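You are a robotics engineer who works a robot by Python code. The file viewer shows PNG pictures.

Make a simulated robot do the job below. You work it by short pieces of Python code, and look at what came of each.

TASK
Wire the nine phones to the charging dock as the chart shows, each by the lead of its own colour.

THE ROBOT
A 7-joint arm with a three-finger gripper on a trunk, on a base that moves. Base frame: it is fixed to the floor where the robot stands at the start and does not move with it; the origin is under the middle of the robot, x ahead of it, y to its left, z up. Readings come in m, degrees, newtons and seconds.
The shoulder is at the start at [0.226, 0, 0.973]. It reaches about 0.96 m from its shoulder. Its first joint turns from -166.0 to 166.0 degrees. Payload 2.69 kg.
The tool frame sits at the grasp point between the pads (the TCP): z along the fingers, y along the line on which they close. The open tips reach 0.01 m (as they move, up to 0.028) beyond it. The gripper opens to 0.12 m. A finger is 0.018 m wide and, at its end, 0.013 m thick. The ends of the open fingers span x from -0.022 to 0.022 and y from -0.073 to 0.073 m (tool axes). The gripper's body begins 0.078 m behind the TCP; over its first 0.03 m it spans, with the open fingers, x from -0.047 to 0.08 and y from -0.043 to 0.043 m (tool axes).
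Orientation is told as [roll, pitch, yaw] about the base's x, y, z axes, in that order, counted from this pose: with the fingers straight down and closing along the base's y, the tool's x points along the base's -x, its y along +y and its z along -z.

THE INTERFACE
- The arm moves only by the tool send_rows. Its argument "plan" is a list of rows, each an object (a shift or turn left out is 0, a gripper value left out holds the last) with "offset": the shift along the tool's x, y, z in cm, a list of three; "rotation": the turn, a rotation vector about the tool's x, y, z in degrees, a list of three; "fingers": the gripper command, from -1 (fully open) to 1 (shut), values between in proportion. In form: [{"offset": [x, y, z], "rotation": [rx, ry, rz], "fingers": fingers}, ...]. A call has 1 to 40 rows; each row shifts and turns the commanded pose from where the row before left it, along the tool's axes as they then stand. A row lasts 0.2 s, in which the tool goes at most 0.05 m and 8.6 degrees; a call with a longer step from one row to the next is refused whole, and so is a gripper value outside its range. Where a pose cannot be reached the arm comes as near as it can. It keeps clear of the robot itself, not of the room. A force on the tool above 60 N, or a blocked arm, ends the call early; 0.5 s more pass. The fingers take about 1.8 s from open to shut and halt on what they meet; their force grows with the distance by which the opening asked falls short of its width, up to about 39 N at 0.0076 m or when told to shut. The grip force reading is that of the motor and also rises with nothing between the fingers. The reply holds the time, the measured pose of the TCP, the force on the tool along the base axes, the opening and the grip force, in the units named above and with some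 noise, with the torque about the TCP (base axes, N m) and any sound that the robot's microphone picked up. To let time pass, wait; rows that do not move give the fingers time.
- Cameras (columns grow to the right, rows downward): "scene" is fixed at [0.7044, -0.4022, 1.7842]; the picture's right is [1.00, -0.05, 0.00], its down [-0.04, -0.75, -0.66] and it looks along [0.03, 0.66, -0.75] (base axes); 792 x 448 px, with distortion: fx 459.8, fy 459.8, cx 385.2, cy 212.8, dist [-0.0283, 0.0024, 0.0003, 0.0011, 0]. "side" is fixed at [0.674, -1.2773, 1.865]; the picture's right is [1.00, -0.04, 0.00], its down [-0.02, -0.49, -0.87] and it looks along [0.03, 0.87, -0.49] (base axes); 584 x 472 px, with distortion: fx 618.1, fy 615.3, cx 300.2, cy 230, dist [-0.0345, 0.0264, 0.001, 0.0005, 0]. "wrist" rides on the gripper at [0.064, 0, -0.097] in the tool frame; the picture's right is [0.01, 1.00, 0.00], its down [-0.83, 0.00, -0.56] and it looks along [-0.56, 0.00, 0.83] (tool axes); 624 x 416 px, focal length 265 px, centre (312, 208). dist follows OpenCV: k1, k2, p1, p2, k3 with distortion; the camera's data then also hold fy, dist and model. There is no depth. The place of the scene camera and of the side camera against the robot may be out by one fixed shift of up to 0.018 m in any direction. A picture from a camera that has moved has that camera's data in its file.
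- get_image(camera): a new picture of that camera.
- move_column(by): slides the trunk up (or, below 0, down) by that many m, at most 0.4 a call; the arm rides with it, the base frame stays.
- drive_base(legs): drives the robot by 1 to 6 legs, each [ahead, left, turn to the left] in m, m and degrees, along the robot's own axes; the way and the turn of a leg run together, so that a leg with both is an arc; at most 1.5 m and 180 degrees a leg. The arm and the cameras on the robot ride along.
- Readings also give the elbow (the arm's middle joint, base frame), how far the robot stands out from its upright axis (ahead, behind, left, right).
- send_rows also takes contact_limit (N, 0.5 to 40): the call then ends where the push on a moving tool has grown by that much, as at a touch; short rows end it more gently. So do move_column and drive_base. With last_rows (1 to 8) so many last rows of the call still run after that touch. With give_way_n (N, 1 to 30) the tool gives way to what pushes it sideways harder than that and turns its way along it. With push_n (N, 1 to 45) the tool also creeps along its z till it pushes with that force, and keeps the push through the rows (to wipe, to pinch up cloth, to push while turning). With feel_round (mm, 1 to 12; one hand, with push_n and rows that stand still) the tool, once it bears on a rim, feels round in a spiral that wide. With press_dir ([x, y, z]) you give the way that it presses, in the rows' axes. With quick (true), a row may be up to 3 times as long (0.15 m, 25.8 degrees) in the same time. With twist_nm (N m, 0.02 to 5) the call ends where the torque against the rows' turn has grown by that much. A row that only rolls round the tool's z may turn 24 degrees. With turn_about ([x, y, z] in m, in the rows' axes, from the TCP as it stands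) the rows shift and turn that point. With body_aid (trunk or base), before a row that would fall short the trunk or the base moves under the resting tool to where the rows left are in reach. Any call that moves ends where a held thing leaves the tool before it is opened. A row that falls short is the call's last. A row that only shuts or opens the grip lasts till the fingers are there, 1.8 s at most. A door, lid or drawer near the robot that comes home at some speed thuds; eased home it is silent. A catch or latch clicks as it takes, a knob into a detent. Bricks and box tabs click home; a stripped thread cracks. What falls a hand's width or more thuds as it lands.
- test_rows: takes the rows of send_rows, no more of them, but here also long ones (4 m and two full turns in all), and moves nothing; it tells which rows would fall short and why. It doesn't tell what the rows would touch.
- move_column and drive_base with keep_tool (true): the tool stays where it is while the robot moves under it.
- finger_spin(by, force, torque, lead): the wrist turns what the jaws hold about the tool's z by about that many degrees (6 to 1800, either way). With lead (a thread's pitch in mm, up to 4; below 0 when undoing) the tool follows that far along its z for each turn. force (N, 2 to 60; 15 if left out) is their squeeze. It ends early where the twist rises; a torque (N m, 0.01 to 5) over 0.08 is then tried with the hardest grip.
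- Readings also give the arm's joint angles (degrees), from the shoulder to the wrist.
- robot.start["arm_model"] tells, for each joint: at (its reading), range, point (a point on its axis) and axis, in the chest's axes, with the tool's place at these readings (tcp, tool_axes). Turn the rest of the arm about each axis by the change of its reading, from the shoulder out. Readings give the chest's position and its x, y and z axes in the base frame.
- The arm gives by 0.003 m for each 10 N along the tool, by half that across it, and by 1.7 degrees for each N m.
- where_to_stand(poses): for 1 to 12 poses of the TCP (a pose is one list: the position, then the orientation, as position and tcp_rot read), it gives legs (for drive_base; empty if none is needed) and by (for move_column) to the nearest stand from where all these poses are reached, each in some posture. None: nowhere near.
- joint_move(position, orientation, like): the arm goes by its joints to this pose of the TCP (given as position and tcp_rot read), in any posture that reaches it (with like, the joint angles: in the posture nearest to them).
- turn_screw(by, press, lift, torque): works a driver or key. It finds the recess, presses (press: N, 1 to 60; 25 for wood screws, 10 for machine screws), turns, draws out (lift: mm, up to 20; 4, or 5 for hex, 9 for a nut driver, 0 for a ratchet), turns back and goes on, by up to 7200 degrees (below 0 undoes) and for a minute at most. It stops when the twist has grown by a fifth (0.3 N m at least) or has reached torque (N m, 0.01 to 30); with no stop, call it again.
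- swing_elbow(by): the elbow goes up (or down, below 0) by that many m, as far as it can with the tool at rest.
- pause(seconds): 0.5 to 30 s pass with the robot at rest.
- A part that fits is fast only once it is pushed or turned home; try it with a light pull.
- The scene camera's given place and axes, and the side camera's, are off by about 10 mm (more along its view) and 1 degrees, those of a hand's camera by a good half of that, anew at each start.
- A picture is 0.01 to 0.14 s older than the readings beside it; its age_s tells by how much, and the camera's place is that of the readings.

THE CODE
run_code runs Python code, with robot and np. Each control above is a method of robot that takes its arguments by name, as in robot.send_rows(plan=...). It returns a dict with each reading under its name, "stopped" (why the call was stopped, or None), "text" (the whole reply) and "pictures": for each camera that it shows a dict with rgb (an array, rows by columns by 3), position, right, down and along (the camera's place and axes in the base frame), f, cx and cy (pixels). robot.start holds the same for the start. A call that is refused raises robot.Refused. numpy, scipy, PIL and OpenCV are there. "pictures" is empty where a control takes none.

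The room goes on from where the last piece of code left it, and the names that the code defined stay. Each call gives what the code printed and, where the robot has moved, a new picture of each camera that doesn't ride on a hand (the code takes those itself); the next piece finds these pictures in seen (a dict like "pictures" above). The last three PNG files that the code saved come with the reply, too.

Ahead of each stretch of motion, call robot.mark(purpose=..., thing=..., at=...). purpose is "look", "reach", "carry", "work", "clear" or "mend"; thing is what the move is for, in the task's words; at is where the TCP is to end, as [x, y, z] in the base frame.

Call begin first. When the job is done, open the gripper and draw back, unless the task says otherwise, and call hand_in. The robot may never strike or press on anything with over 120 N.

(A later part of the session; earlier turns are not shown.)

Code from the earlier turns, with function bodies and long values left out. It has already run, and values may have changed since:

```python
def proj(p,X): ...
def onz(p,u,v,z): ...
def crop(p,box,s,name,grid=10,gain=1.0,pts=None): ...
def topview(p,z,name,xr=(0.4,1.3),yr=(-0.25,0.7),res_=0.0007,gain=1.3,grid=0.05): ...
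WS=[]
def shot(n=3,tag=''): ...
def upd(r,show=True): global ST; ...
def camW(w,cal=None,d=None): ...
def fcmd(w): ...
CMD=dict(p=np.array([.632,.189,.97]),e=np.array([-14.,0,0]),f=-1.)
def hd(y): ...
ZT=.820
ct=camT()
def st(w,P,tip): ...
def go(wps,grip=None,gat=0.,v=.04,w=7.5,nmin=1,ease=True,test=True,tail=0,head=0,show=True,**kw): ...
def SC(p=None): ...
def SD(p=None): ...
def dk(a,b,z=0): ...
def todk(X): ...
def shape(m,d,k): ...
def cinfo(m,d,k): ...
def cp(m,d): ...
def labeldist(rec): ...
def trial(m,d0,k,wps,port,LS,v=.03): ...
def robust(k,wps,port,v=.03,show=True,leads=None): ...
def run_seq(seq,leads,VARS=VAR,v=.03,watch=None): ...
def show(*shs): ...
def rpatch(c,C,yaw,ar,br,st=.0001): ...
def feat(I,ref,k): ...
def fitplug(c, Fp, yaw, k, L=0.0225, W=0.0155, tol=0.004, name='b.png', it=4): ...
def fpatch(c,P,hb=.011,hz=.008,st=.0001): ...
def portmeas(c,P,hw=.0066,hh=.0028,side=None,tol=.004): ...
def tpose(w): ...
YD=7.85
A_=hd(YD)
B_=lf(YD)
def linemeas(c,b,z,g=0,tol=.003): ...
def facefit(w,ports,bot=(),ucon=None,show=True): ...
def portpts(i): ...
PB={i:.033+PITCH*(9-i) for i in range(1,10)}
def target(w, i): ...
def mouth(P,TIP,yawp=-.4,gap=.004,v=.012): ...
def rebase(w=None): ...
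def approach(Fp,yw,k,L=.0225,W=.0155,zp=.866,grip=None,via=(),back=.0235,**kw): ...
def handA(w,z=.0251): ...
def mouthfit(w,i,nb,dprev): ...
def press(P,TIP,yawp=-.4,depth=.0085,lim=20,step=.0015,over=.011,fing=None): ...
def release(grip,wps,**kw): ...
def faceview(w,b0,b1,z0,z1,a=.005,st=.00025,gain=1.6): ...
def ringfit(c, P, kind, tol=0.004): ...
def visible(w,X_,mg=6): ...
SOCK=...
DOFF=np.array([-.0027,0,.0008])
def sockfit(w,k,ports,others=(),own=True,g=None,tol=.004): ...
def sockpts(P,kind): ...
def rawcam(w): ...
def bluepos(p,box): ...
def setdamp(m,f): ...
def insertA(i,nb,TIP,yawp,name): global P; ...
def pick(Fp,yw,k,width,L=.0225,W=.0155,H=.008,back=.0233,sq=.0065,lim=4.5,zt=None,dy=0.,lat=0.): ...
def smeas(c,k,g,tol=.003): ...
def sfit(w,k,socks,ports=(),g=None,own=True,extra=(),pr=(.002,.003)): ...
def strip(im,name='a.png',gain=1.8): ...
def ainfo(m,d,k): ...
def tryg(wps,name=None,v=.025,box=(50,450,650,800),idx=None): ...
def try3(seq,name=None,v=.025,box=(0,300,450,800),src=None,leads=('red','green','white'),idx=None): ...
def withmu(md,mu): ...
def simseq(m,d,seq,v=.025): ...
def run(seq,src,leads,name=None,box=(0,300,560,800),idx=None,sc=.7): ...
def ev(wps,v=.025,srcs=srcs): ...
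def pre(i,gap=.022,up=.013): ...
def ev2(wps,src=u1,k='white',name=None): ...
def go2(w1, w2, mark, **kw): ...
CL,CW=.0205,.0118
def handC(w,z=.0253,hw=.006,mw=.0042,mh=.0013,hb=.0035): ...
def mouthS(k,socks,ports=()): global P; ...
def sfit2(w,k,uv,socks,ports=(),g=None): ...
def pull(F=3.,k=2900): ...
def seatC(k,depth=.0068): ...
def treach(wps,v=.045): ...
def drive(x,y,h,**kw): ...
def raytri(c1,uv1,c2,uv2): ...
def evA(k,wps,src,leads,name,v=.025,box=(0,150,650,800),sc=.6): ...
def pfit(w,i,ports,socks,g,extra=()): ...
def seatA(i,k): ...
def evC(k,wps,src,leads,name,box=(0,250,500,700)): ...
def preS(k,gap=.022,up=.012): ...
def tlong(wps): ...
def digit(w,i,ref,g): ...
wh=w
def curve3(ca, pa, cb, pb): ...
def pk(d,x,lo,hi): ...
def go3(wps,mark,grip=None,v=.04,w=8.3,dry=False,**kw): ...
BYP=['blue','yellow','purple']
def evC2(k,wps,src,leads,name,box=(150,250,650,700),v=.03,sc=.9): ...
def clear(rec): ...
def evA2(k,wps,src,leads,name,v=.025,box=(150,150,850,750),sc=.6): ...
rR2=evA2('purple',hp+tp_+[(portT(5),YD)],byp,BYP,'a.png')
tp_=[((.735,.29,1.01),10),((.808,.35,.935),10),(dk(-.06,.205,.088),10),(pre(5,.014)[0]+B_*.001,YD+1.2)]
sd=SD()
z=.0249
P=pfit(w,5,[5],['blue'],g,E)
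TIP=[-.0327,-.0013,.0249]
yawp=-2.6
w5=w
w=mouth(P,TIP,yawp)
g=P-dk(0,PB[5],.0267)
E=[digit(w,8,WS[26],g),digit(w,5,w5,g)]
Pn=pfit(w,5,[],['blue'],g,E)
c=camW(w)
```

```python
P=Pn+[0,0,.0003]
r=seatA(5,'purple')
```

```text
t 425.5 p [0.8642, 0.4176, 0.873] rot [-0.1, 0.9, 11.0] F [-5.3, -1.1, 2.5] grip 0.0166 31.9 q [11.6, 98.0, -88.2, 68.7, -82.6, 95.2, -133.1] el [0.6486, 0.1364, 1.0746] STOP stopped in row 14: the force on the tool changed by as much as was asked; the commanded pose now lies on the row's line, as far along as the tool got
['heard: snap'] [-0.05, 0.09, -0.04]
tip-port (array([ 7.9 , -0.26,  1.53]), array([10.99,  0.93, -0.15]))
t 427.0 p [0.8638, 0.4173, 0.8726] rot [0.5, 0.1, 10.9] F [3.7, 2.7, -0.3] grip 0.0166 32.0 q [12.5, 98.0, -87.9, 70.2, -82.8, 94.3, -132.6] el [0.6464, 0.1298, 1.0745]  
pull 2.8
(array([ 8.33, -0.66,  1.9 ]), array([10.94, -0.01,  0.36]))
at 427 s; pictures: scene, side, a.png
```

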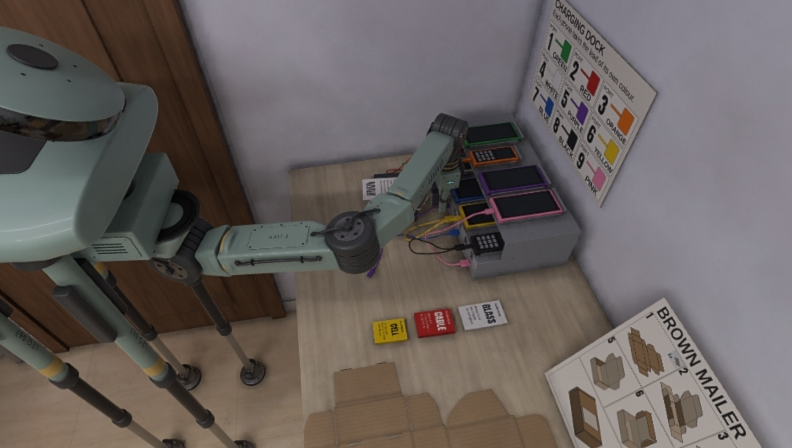

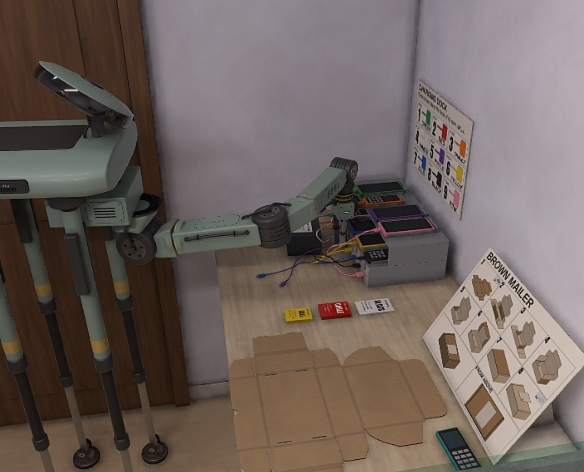

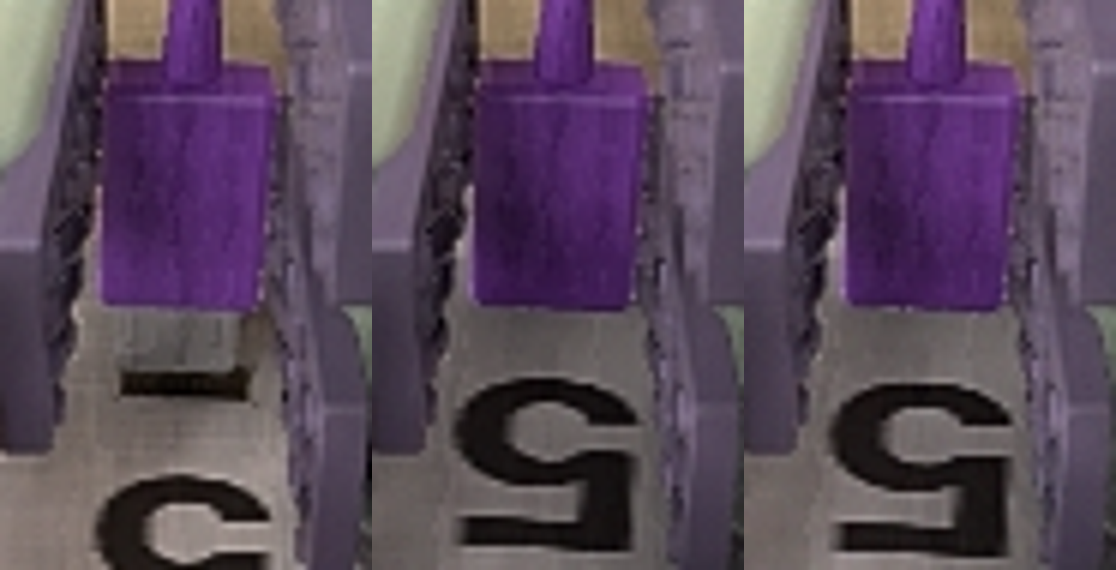

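```python
p0=CMD['p'].copy()
Fp=np.array([.5975,.2685,ZT+.0065]); yw=-160.
Fp,yw=fitplug(camW(wh),Fp,yw,'blue',CL,CW,tol=.006,name=None); print(Fp,yw)
assert abs(yw+160)<8 and np.linalg.norm(Fp[:2]-[.5975,.2685])<.008
gp=Fp-hd(yw)*.0235; gp[2]=.905
wp_=[(p0+[0,0,.02]-A_*.001,None),(p0+[0,0,.085]-A_*.010-B_*.004,8),(np.array([.785,.365,.995]),-35),(np.array([.66,.295,.965]),-120),(gp,yw)]
go3(wp_,None,dry=True)
robot.mark(purpose='clear',thing='purple big plug in port 5',at=[float(x) for x in p0+[0,0,.085]])
r=upd(robot.send_rows(plan=[{'fingers':fcmd(.025)}]))
r=go3(wp_,dict(purpose='reach',thing='blue small plug',at=[float(gp[0]),float(gp[1]),.849]),grip=[(fcmd(.025),0),(fcmd(.021),.6)])
w=shot(4,'h')
Fp,yw=fitplug(camW(w),Fp,yw,'blue',CL,CW,tol=.006); print(Fp,yw)
crop(w,(0,0,624,416),2,'a.png',grid=50,gain=1.2)
```

```text
front [0.5975 0.2696 0.8265] yaw -160.1 W 0.0118 L 0.0234 scatter 0.00002
[0.5975 0.2696 0.8265] -160.134522326044
25 rows every row is in reach
t 428.4 p [0.8639, 0.4172, 0.8726] rot [0.6, 0.1, 10.8] F [1.0, -0.4, -0.1] grip 0.0247 0.0 q [12.4, 97.9, -87.9, 70.1, -82.8, 94.3, -132.7] el [0.6466, 0.1266, 1.0735]  
25 rows every row is in reach
t 433.9 p [0.6196, 0.275, 0.9079] rot [0.1, 0.0, -160.1] F [0.1, 0.1, 0.5] grip 0.0207 0.2 q [51.7, 108.0, -77.1, 130.3, -68.1, 87.9, 60.5] el [0.5258, -0.0739, 1.1425]  
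front [0.5975 0.2707 0.8265] yaw -160.1 W 0.0118 L 0.0224 scatter 0.00002
[0.5975 0.2707 0.8265] -160.12308174979097
at 434 s; pictures: scene, side, b.png, a.png
```

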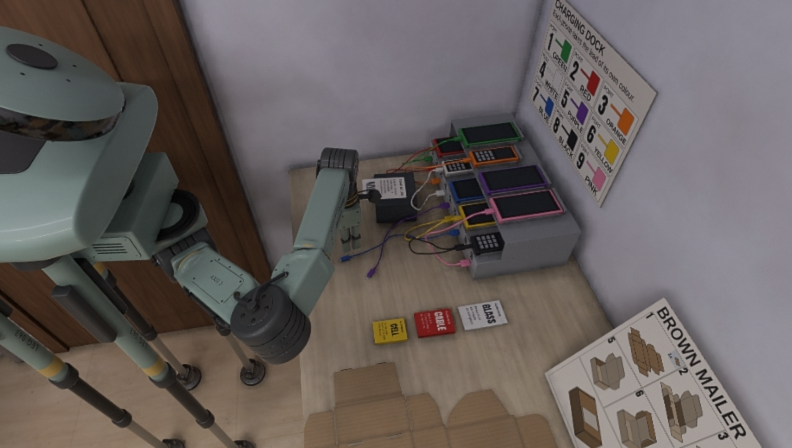

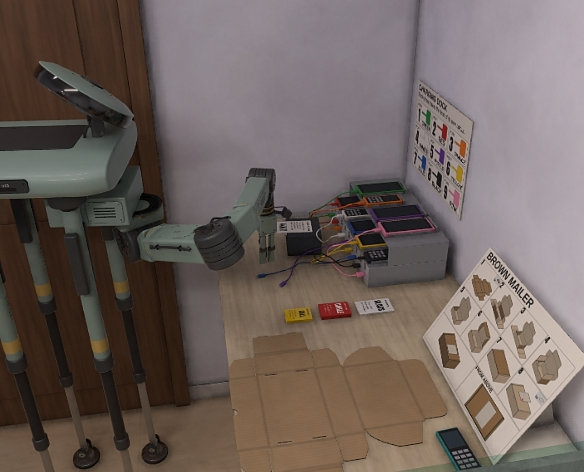

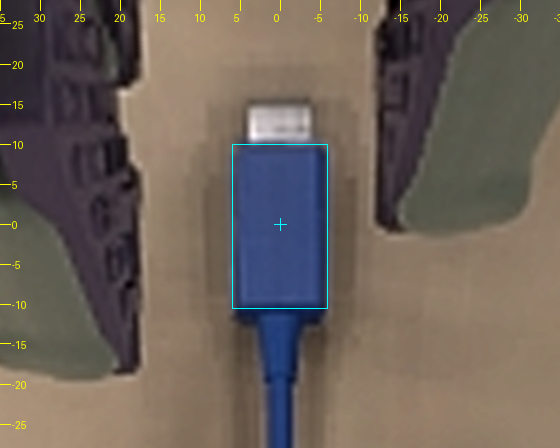

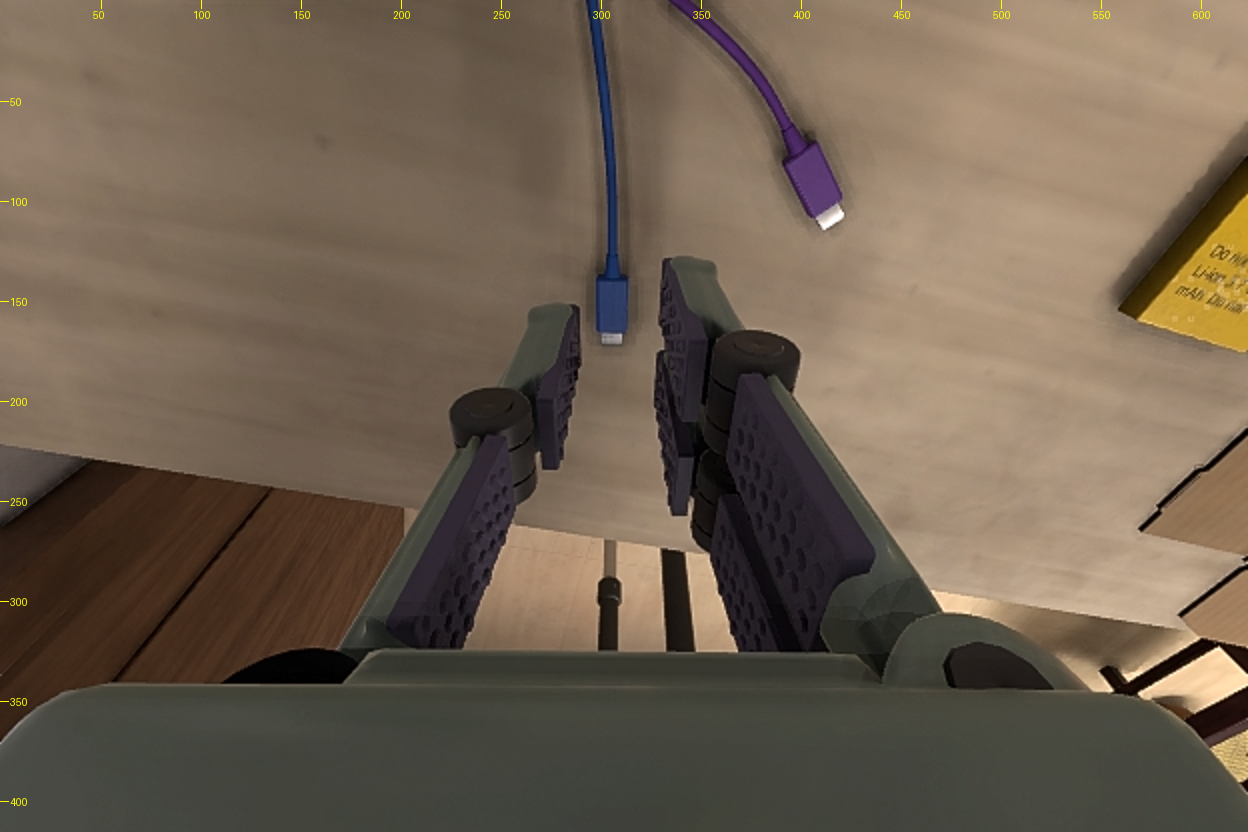

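```python
wh2=w
Fp,yw=approach(Fp,yw,'blue',L=CL,W=CW,zp=.862,back=.0235,v=.025); print(Fp,yw)
assert abs(yw+160)<3
w=pick(Fp,yw,'blue',.0118,L=CL,W=CW,H=.0065,back=.0235,sq=.007)
TIP=handC(w,.0253+w['lift']); print(TIP,w['lift'])
crop(w,(270,150,350,240),8,'a.png',gain=1.6)
sc=SC(); topview(sc,ZT+.004,'c.png',xr=(.55,.92),yr=(.15,.5),res_=.0004,gain=1.5)
```

```text
t 434.8 p [0.6199, 0.2774, 0.8604] rot [0.1, -0.1, -160.0] F [-1.0, -0.4, 0.6] grip 0.0207 0.0 q [50.4, 105.7, -83.9, 132.4, -74.2, 84.0, 62.2] el [0.537, -0.076, 1.1243]  
front [0.5971 0.27   0.8265] yaw -160.3 W 0.0118 L 0.0233 scatter 0.00006
[0.5971 0.27   0.8265] -160.313852445466
t 437.0 p [0.6196, 0.2784, 0.8477] rot [0.1, 0.0, -160.5] F [0.0, 0.8, 0.8] grip 0.0207 0.2 q [50.0, 105.1, -85.8, 132.8, -76.0, 82.9, 63.2] el [0.5415, -0.0761, 1.1188] STOP stopped in row 8: the force on the tool changed by as much as was asked; the commanded pose now lies on the row's line, as far along as the tool got
front [0.5971 0.2709 0.826 ] yaw -160.2 W 0.0120 L 0.0237 scatter 0.00002
front in hand [-0.0241  0.0008  0.0219] yaw 0.2
t 437.9 p [0.6196, 0.2784, 0.8476] rot [0.1, 0.0, -160.5] F [0.1, -0.3, 0.4] grip 0.0122 32.0 q [50.0, 105.1, -85.8, 132.8, -76.0, 82.9, 63.2] el [0.5415, -0.0761, 1.1188]  
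metal 303.7 314.5 [-0.0273  0.0004  0.024 ] w 0.0064
rear 300.2 322.4 [-0.005   0.0013  0.0223] w 0.0119
front 298.5 317.2 [-0.0198 -0.0004  0.0223] w 0.0107
front v 210.4 x -0.0239 yaw -6.6
[np.float64(-0.030743157383534336), np.float64(0.00039171323609375015), 0.0253] 0.0
at 438 s; pictures: scene, side, b.png, a.png, c.png
```

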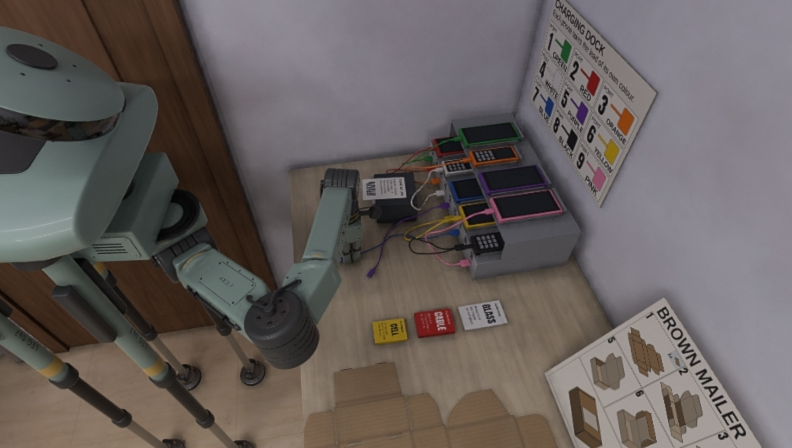

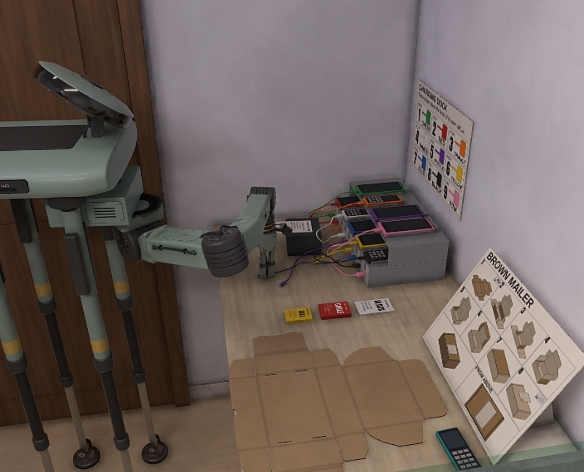

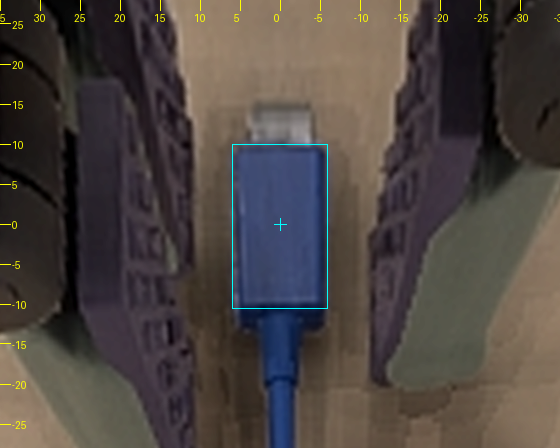

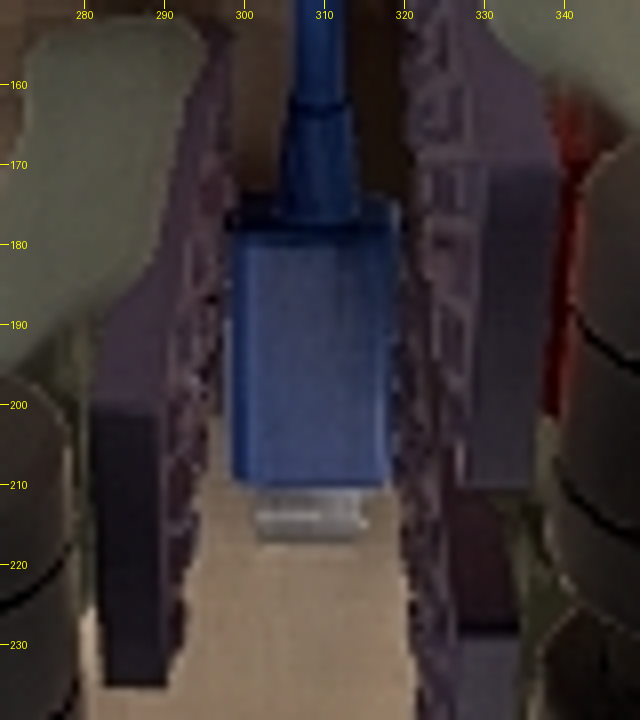

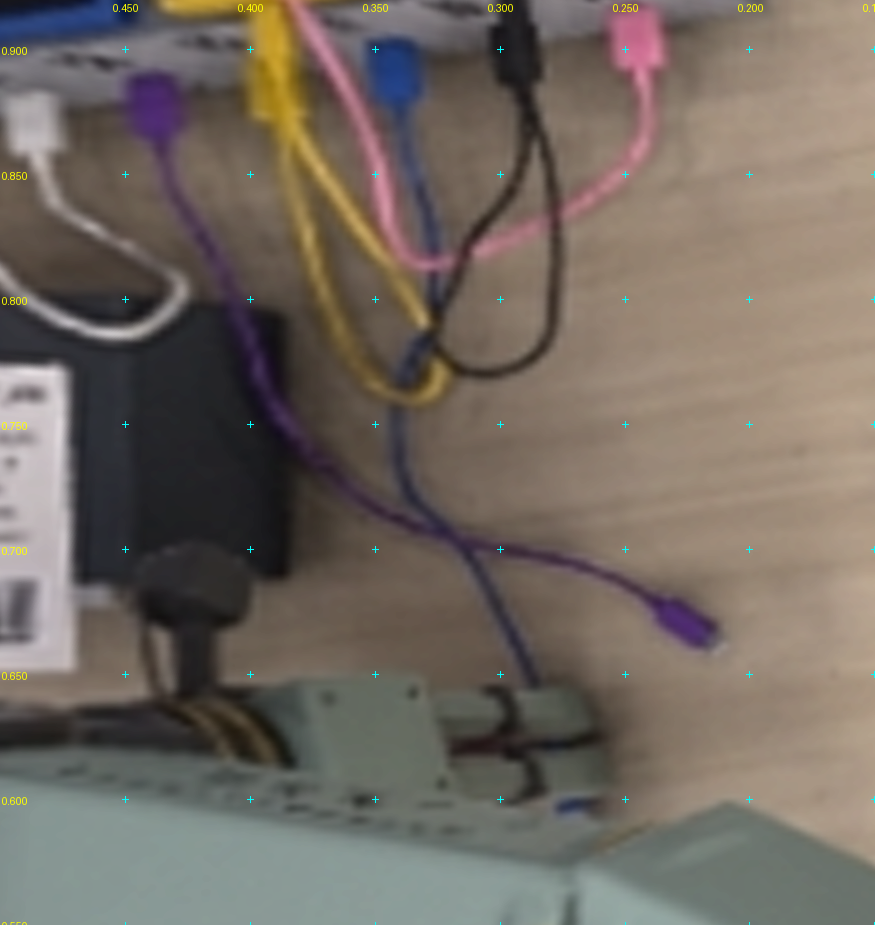

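```python
TIP=[-.0307,-.0001,.0253]; yawp=-.8
rebase(); p0=CMD['p'].copy()
wb1=[(p0+[.003,.002,.035],-157),(np.array([.665,.31,.935]),-85),(np.array([.765,.36,.96]),-5),preS('blue',.02,.012)]
print(tlong(wb1))
b1=evC2('blue',wb1,rR2,BYP,'a.png')
def wpur(m,d):
    c=cinfo(m,d,'purple'); p=c[0]; h=c[3]
    return [(np.array([p[0]+.003,p[1]+.012,.89]),h+3),(np.array([.735,.28,.985]),-60),(np.array([.81,.345,1.02]),0),preS('purple',.02,.012)]
p1=evC2('purple',wpur,b1,BYP,'b.png')
for i,(m,d) in p1.items():
    print(i,np.round([np.r_[todk(p),p[2]-ZT] for p in shape(m,d,'purple')[::2]],3).tolist())
```

```text
(10, 'every row is in reach')
0 label 0.019 loop a -0.134 pu C[0.686 0.222 0.823] h-123 u1.0
1 label 0.019 loop a -0.133 pu C[0.673 0.227 0.823] h-129 u1.0
2 label 0.019 loop a -0.133 pu C[0.731 0.209 0.823] h-104 u1.0
3 label 0.02 loop a -0.135 pu C[0.721 0.211 0.824] h-109 u1.0
0 label 0.043 loop a -0.099 pu C[0.946 0.383 0.961] h11 u1.0
1 label 0.044 loop a -0.098 pu C[0.947 0.382 0.961] h10 u1.0
2 label 0.042 loop a -0.1 pu C[0.946 0.383 0.961] h11 u1.0
3 label 0.042 loop a -0.099 pu C[0.946 0.383 0.962] h12 u1.0
0 [[-0.002, 0.226, 0.024], [-0.037, 0.221, 0.029], [-0.063, 0.214, 0.039], [-0.085, 0.201, 0.052], [-0.098, 0.182, 0.068], [-0.094, 0.159, 0.083], [-0.072, 0.146, 0.095], [-0.046, 0.146, 0.106], [-0.022, 0.157, 0.116], [0.001, 0.17, 0.127], [0.027, 0.178, 0.137], [0.062, 0.18, 0.143]]
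1 [[-0.002, 0.225, 0.025], [-0.037, 0.222, 0.029], [-0.064, 0.214, 0.037], [-0.085, 0.201, 0.05], [-0.098, 0.18, 0.065], [-0.093, 0.157, 0.079], [-0.071, 0.145, 0.092], [-0.045, 0.147, 0.104], [-0.022, 0.157, 0.116], [0.001, 0.17, 0.127], [0.027, 0.178, 0.137], [0.062, 0.18, 0.143]]
2 [[-0.002, 0.226, 0.023], [-0.037, 0.221, 0.03], [-0.063, 0.214, 0.041], [-0.084, 0.202, 0.056], [-0.098, 0.184, 0.072], [-0.095, 0.162, 0.088], [-0.074, 0.147, 0.099], [-0.048, 0.147, 0.109], [-0.023, 0.157, 0.118], [0.001, 0.17, 0.128], [0.027, 0.178, 0.137], [0.062, 0.18, 0.143]]
3 [[-0.002, 0.226, 0.023], [-0.037, 0.221, 0.03], [-0.063, 0.214, 0.04], [-0.084, 0.201, 0.054], [-0.098, 0.182, 0.07], [-0.094, 0.159, 0.084], [-0.072, 0.145, 0.095], [-0.046, 0.145, 0.105], [-0.021, 0.156, 0.115], [0.002, 0.169, 0.126], [0.027, 0.178, 0.136], [0.062, 0.18, 0.145]]
at 438 s; pictures: scene, side, a.png, b.png
```

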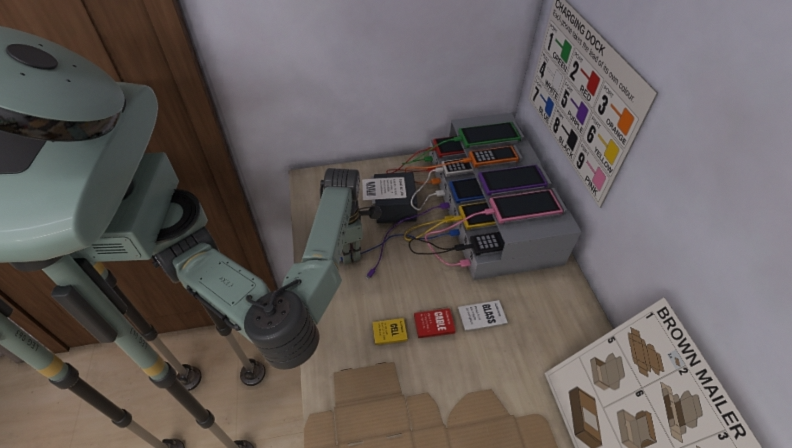

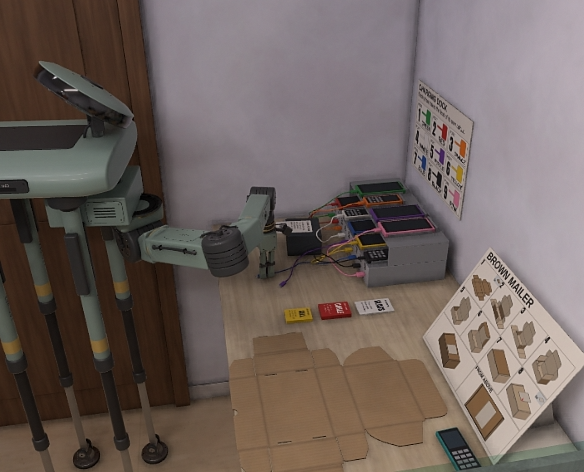

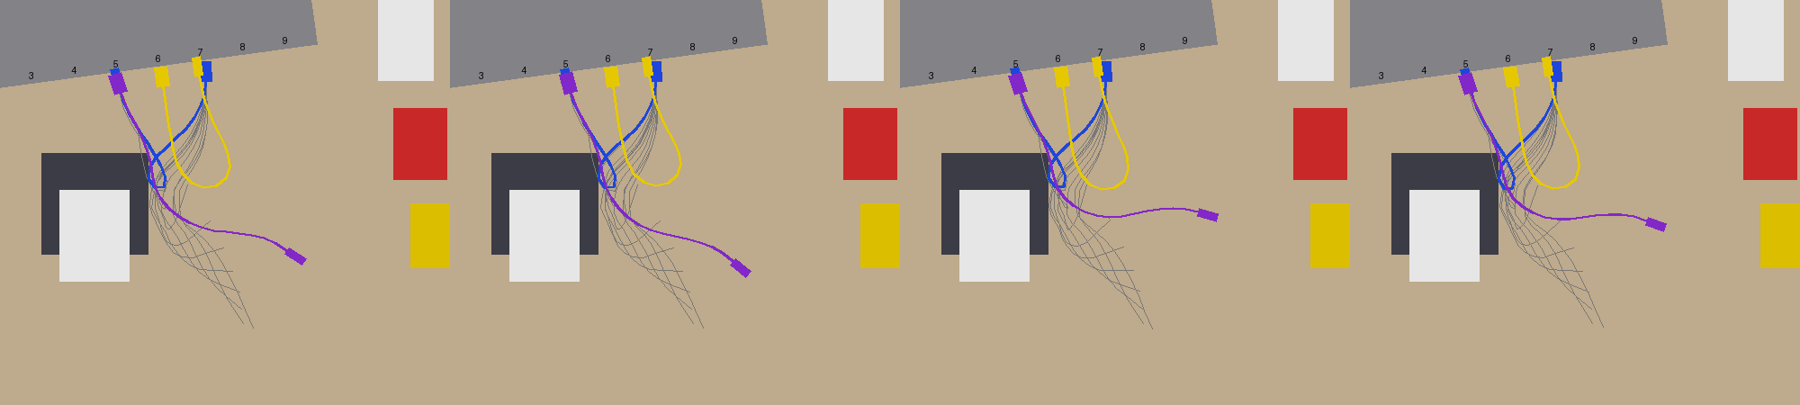

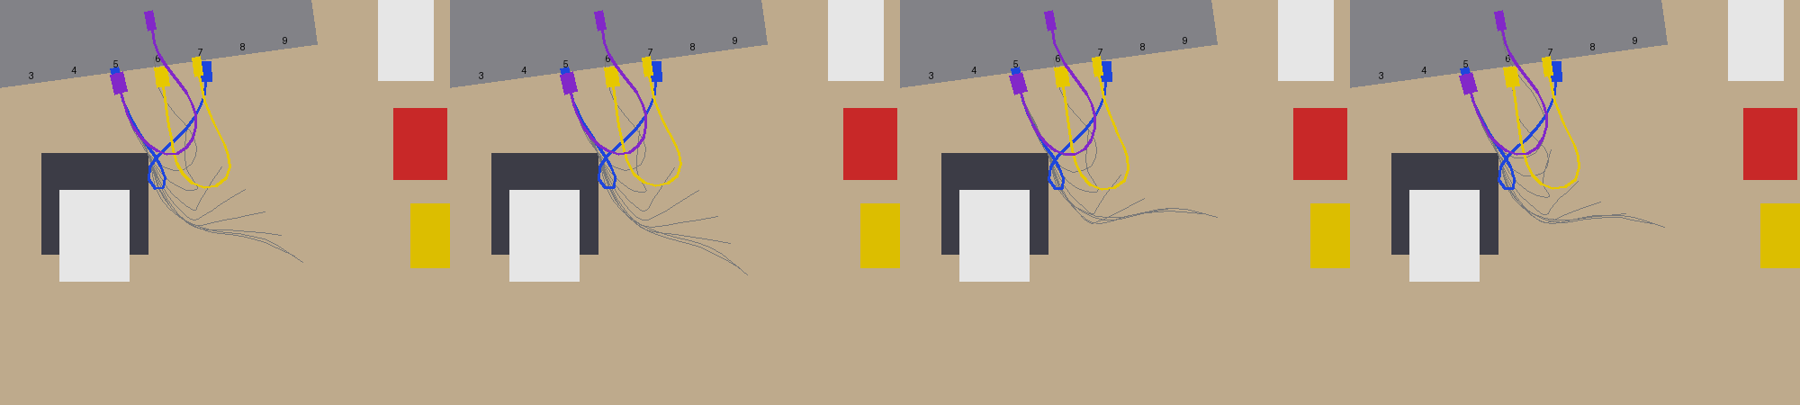

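```python
robot.mark(purpose='carry',thing='blue small plug to the blue phone',at=[float(x) for x in dk(*SOCK['blue'])-A_*.023+[0,0,.025]])
r=go(wb1,v=.028)
w=shot(4,'preS')
crop(w,(0,0,624,416),2,'b.png',grid=50,gain=1.3)
print(handC(w,.0253))
sd=SD(); crop(sd,(240,205,400,310),7,'c.png',gain=1.4)
P=sfit(w,'blue',[],[],g=DOFF+B_*.001); print(P-dk(*SOCK['blue']),st(w,P,TIP))
crop(w,(270,160,350,250),9,'a.png',gain=1.8,pts=[proj(camW(w),x) for x in sockpts(dk(*SOCK['blue']),'c')])
```

```text
t 443.7 p [0.8401, 0.4121, 0.9347] rot [0.3, 0.0, 7.7] F [-0.2, -1.2, 0.0] grip 0.0122 31.2 q [14.3, 101.5, -82.7, 73.6, -80.6, 100.0, -126.7] el [0.6404, 0.1189, 1.1011]  
metal 300.4 316.5 [-0.0273  0.      0.024 ] w 0.0095
rear 295.8 322.4 [-0.005   0.0001  0.0223] w 0.0143
front 295.5 318.2 [-0.0198 -0.001   0.0223] w 0.0129
front v 210.5 x -0.0240 yaw -4.2
[np.float64(-0.030780691240565955), np.float64(2.2417360559662258e-05), 0.0253]
blue [312.6 230.1] (np.float64(0.0094), np.float64(0.0028))
d [ 0.003  -0.0017 -0.0007 -0.0001 -0.     -0.0001] res [-0.  0.] sock [0.0036 0.2235] 0.07520132774130683
[-0.003   0.0017  0.0007] (array([-20.33,  -3.19,  12.06]), array([7.88, 0.25, 0.24]))
at 444 s; pictures: scene, side, b.png, c.png, a.png
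```

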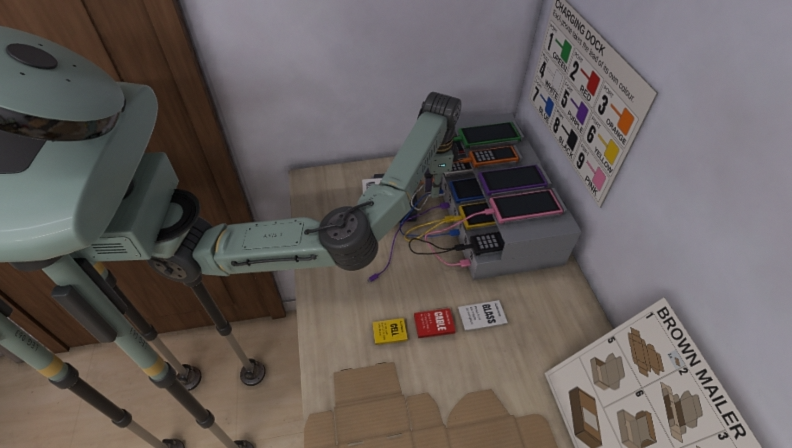

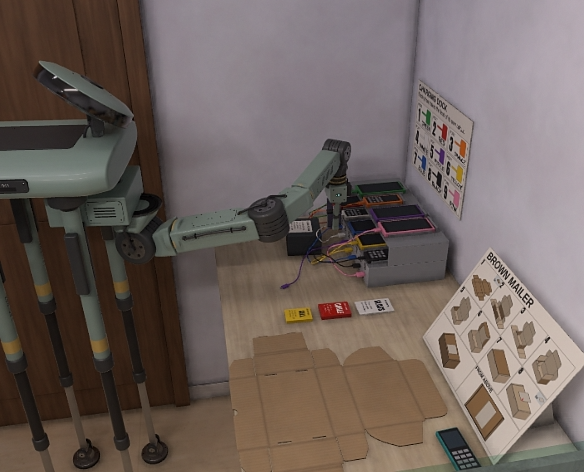

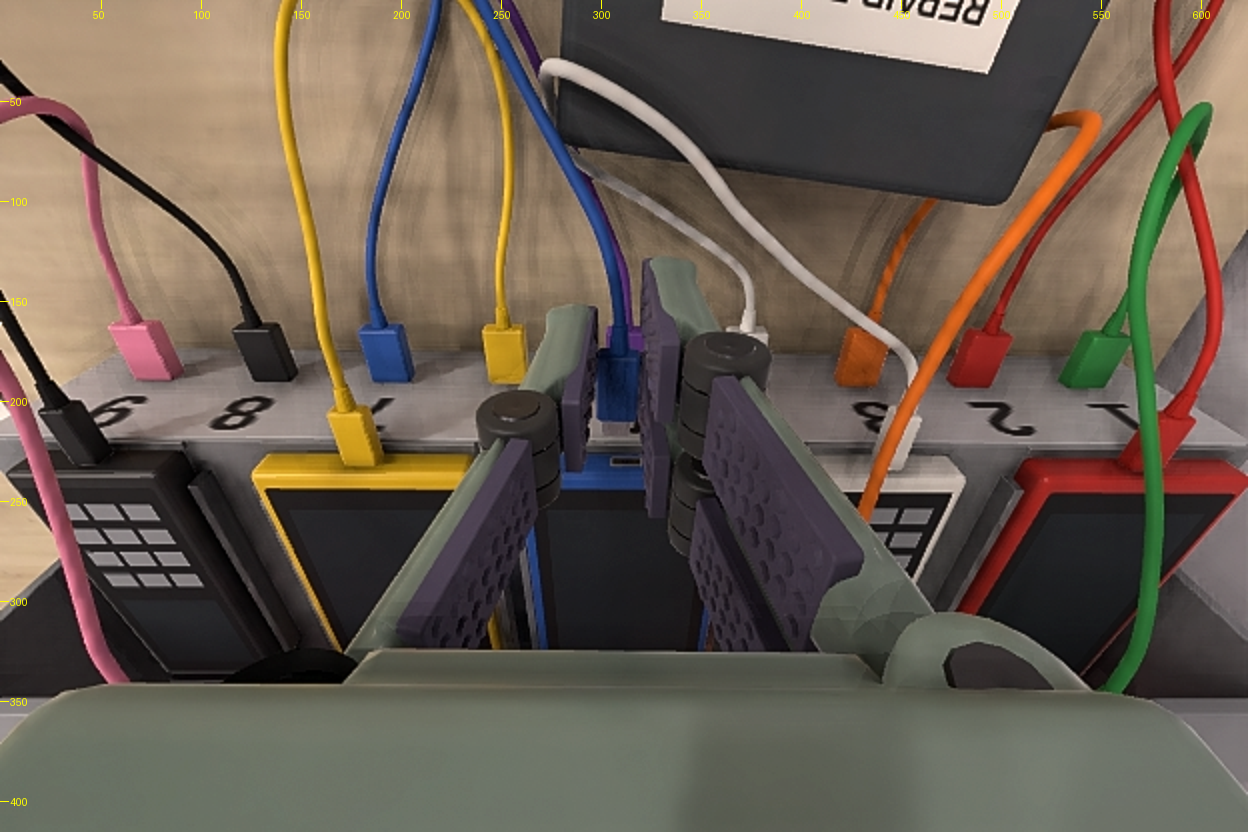

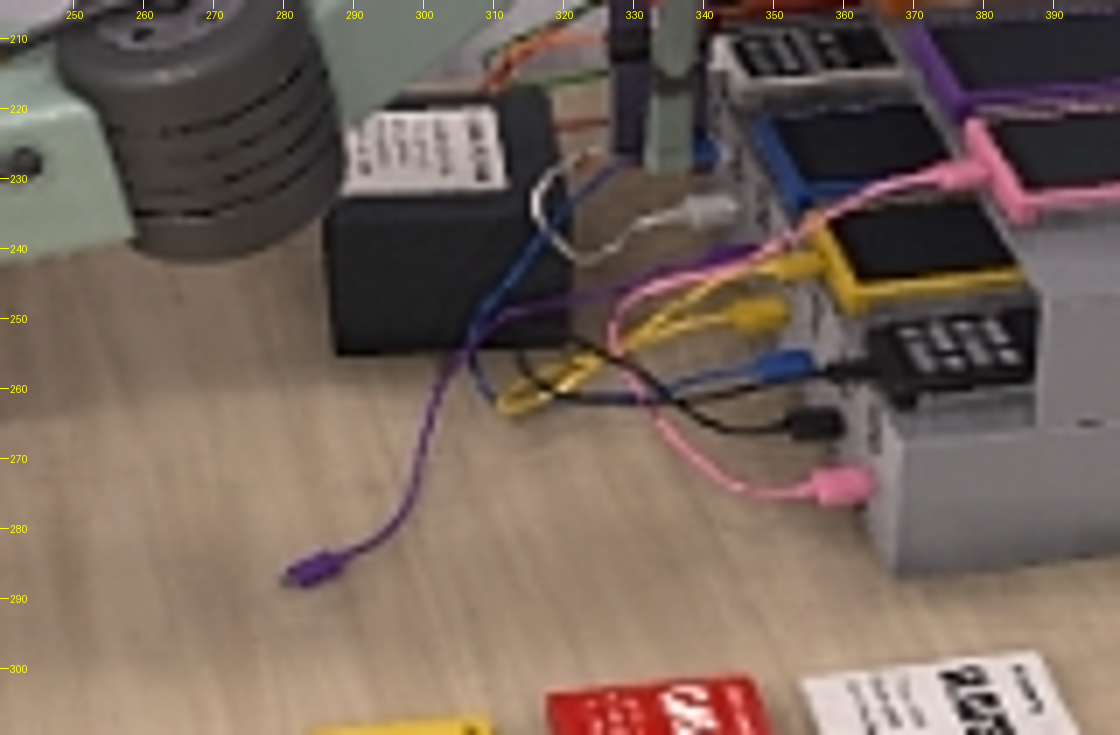

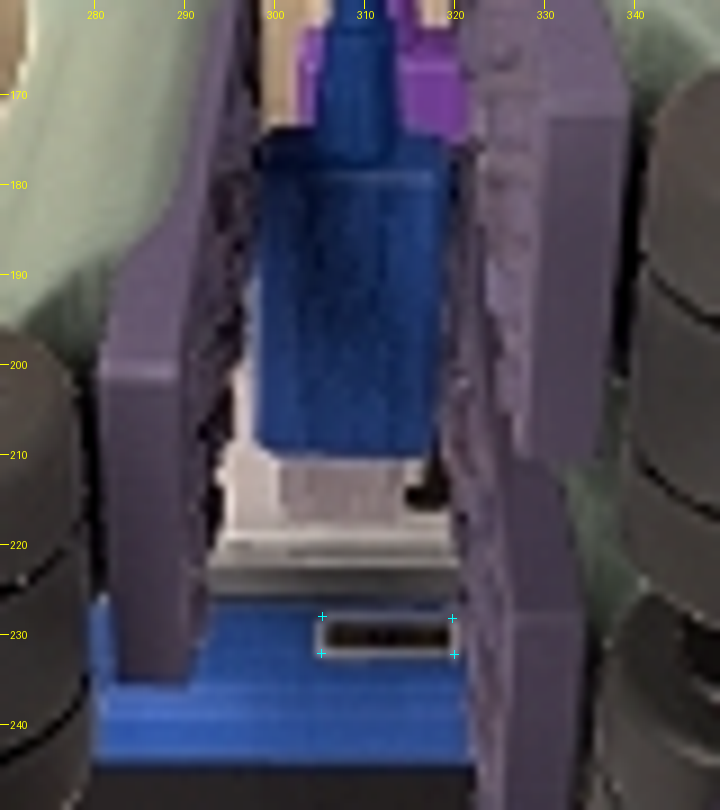

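```python
TIP=[-.0307,-.0006,.0253]; yawp=-1.4
g=P-dk(*SOCK['blue'])
print([(i,x['tag']) for i,x in enumerate(WS) if x['tag'] in('pre2','pre1','pre3') and 'd' in x])
E=[digit(w,8,WS[26],g)]
for r_ in [i for i,x in enumerate(WS) if x['tag'] in('pre2','pre1','pre3') and 'd' in x]:
    print(r_,end=' '); o=digit(w,2,WS[r_],g); print(o[1])
```

```text
[(16, 'pre2'), (81, 'pre1'), (98, 'pre3')]
digit 8 0.9 1.09 1.55
16 digit 2 0.88 -0.71 -0.02
[500.1409 208.3425]
81 digit 2 0.5 -0.82 -5.55
[492.867  208.1799]
98 digit 2 0.09 -5.78 -4.01
[491.1565 204.6109]
at 444 s; pictures: none, as the robot has not moved
```

```python
E=[digit(w,8,WS[26],g),digit(w,2,WS[16],g)]
P=sfit(w,'blue',[],[],g=g,extra=E); print(P-dk(*SOCK['blue']),st(w,P,TIP))
assert abs(st(w,P,TIP)[0][0]+20.3)<2.5
w=mouth(P,TIP,yawp); g=P-dk(*SOCK['blue'])
E=[digit(w,8,WS[26],g),digit(w,2,WS[16],g)]
Pn=sfit(w,'blue',[],[],g=g,extra=E); print(Pn-P,st(w,Pn,TIP))
crop(w,(278,160,340,255),9,'a.png',gain=2.,pts=[proj(camW(w),x) for x in sockpts(dk(*SOCK['blue']),'c')])
```

```text
digit 8 0.9 1.09 1.55
digit 2 0.88 -0.71 -0.02
blue [312.6 230.1] (np.float64(0.0093), np.float64(0.0028))
d [ 0.0024 -0.0017  0.      0.0002  0.0001 -0.0035] res [-0.2 -0.3 -0.2  0.2  0.3  0.1] sock [0.0036 0.2235] 0.07518082951154248
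[-0.0024  0.0018 -0.    ] (array([-20.95,  -3.71,  12.82]), array([7.88, 0.25, 0.24]))
t 444.8 p [0.8538, 0.4167, 0.9195] rot [-0.2, -0.3, 8.7] F [0.4, -0.4, -0.9] grip 0.0122 31.6 q [12.4, 100.7, -84.2, 70.5, -82.2, 99.0, -129.3] el [0.6423, 0.1294, 1.0954]  
tip-port (array([-6.44, -0.83, -0.43]), array([ 8.79, -0.32, -0.34]))
digit 8 0.91 1.65 0.62
digit 2 0.88 -0.09 -0.43
blue [307.5 226. ] (np.float64(0.0095), np.float64(0.0028))
d [ 0.0019 -0.0012 -0.0002  0.0009 -0.0001 -0.003 ] res [-0.1 -0.  -0.1  0.4  0.2 -0.3] sock [0.0036 0.2235] 0.07528077704231884
[ 0.0005 -0.0005  0.0003] (array([-6.84, -0.26, -0.76]), array([ 8.79, -0.32, -0.34]))
at 445 s; pictures: scene, side, a.png
```

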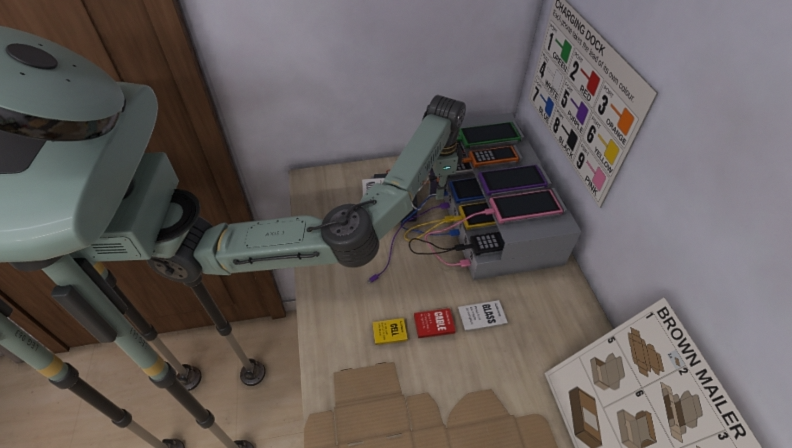

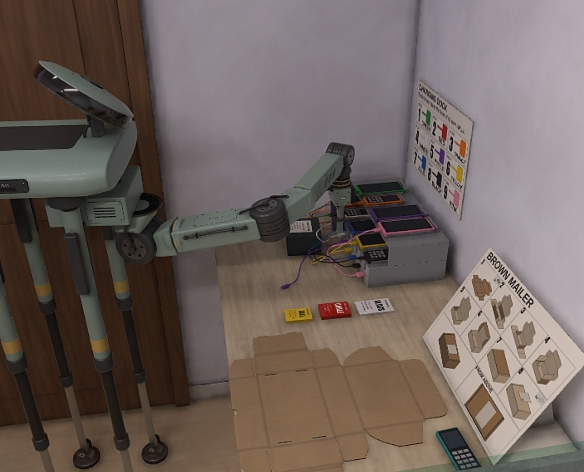

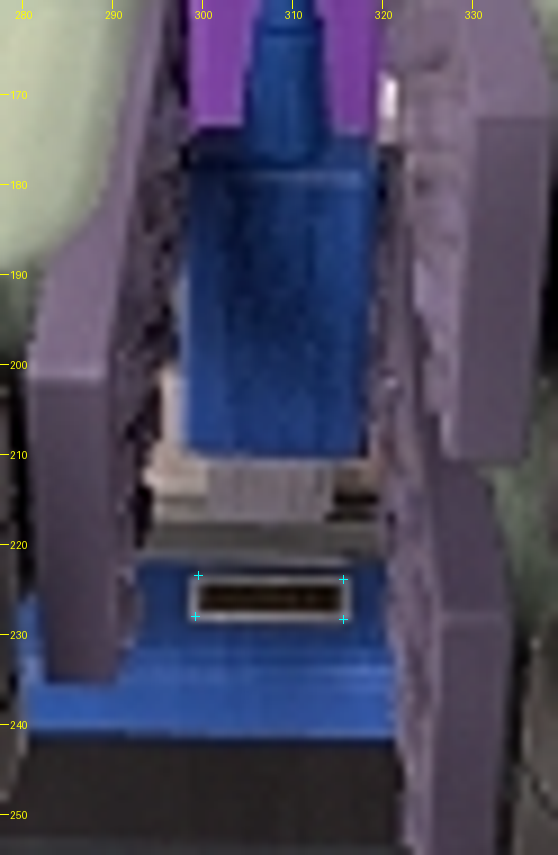

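```python
P=Pn.copy()
r=seatC('blue')
```

```text
t 447.6 p [0.8665, 0.4188, 0.9221] rot [0.0, 0.9, 9.7] F [-3.3, -1.1, 1.5] grip 0.0122 31.5 q [9.8, 100.6, -84.6, 64.5, -82.0, 100.1, -133.6] el [0.6421, 0.1473, 1.0945] STOP stopped in row 11: the force on the tool changed by as much as was asked; the commanded pose now lies on the row's line, as far along as the tool got
['heard: snap'] [-0.03, 0.07, -0.01]
tip-port (array([7.26, 1.47, 0.56]), array([9.72, 0.88, 0.  ]))
t 448.8 p [0.8654, 0.418, 0.9222] rot [0.2, -0.1, 9.5] F [1.4, 0.5, -0.5] grip 0.0122 31.6 q [10.9, 100.6, -84.3, 66.6, -82.4, 99.0, -132.6] el [0.6463, 0.1395, 1.0925]  
t 449.7 p [0.8649, 0.4181, 0.9222] rot [0.2, -0.2, 9.5] F [3.4, 0.4, -0.5] grip 0.0122 31.6 q [11.0, 100.6, -84.3, 66.8, -82.4, 98.9, -132.4] el [0.6426, 0.1383, 1.0943]  
pull 2.4
(array([6.22, 1.63, 0.65]), array([ 9.67, -0.27,  0.28]))
at 450 s; pictures: scene, side, a.png
```

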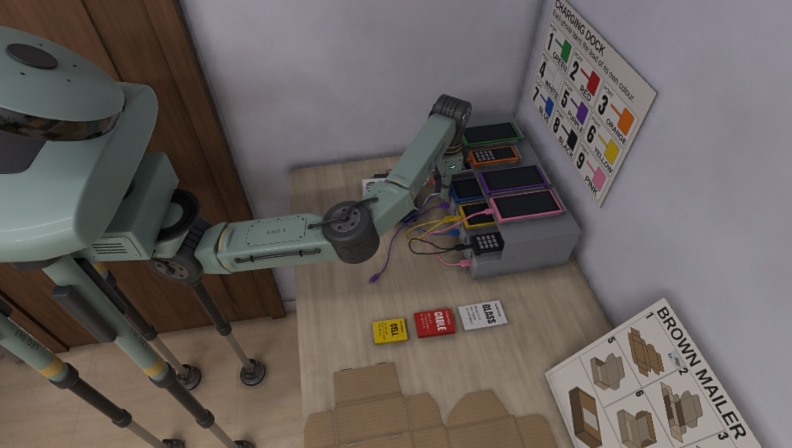

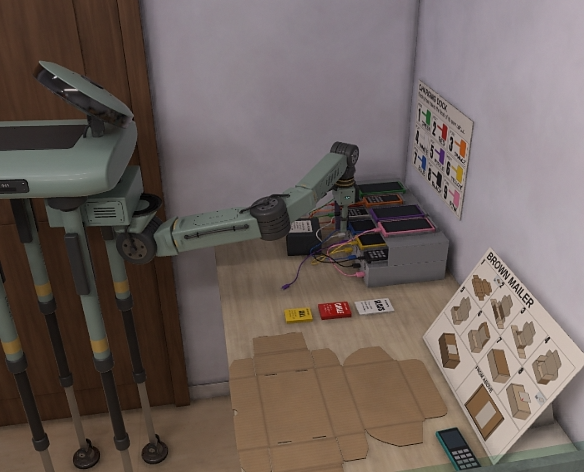

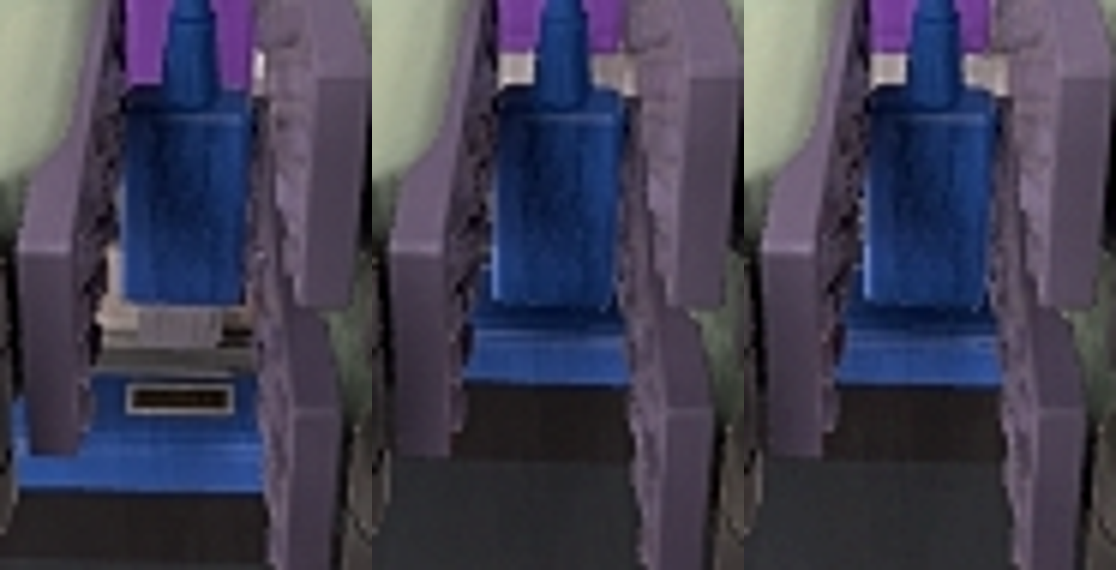

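```python
sc=SC(); topview(sc,ZT+.004,'a.png',xr=(.6,.92),yr=(.12,.45),res_=.0003,gain=1.6,grid=.025)
sd=SD(); crop(sd,(260,215,380,305),9,'b.png',gain=1.5)
```

```text
at 450 s; pictures: a.png, b.png
```

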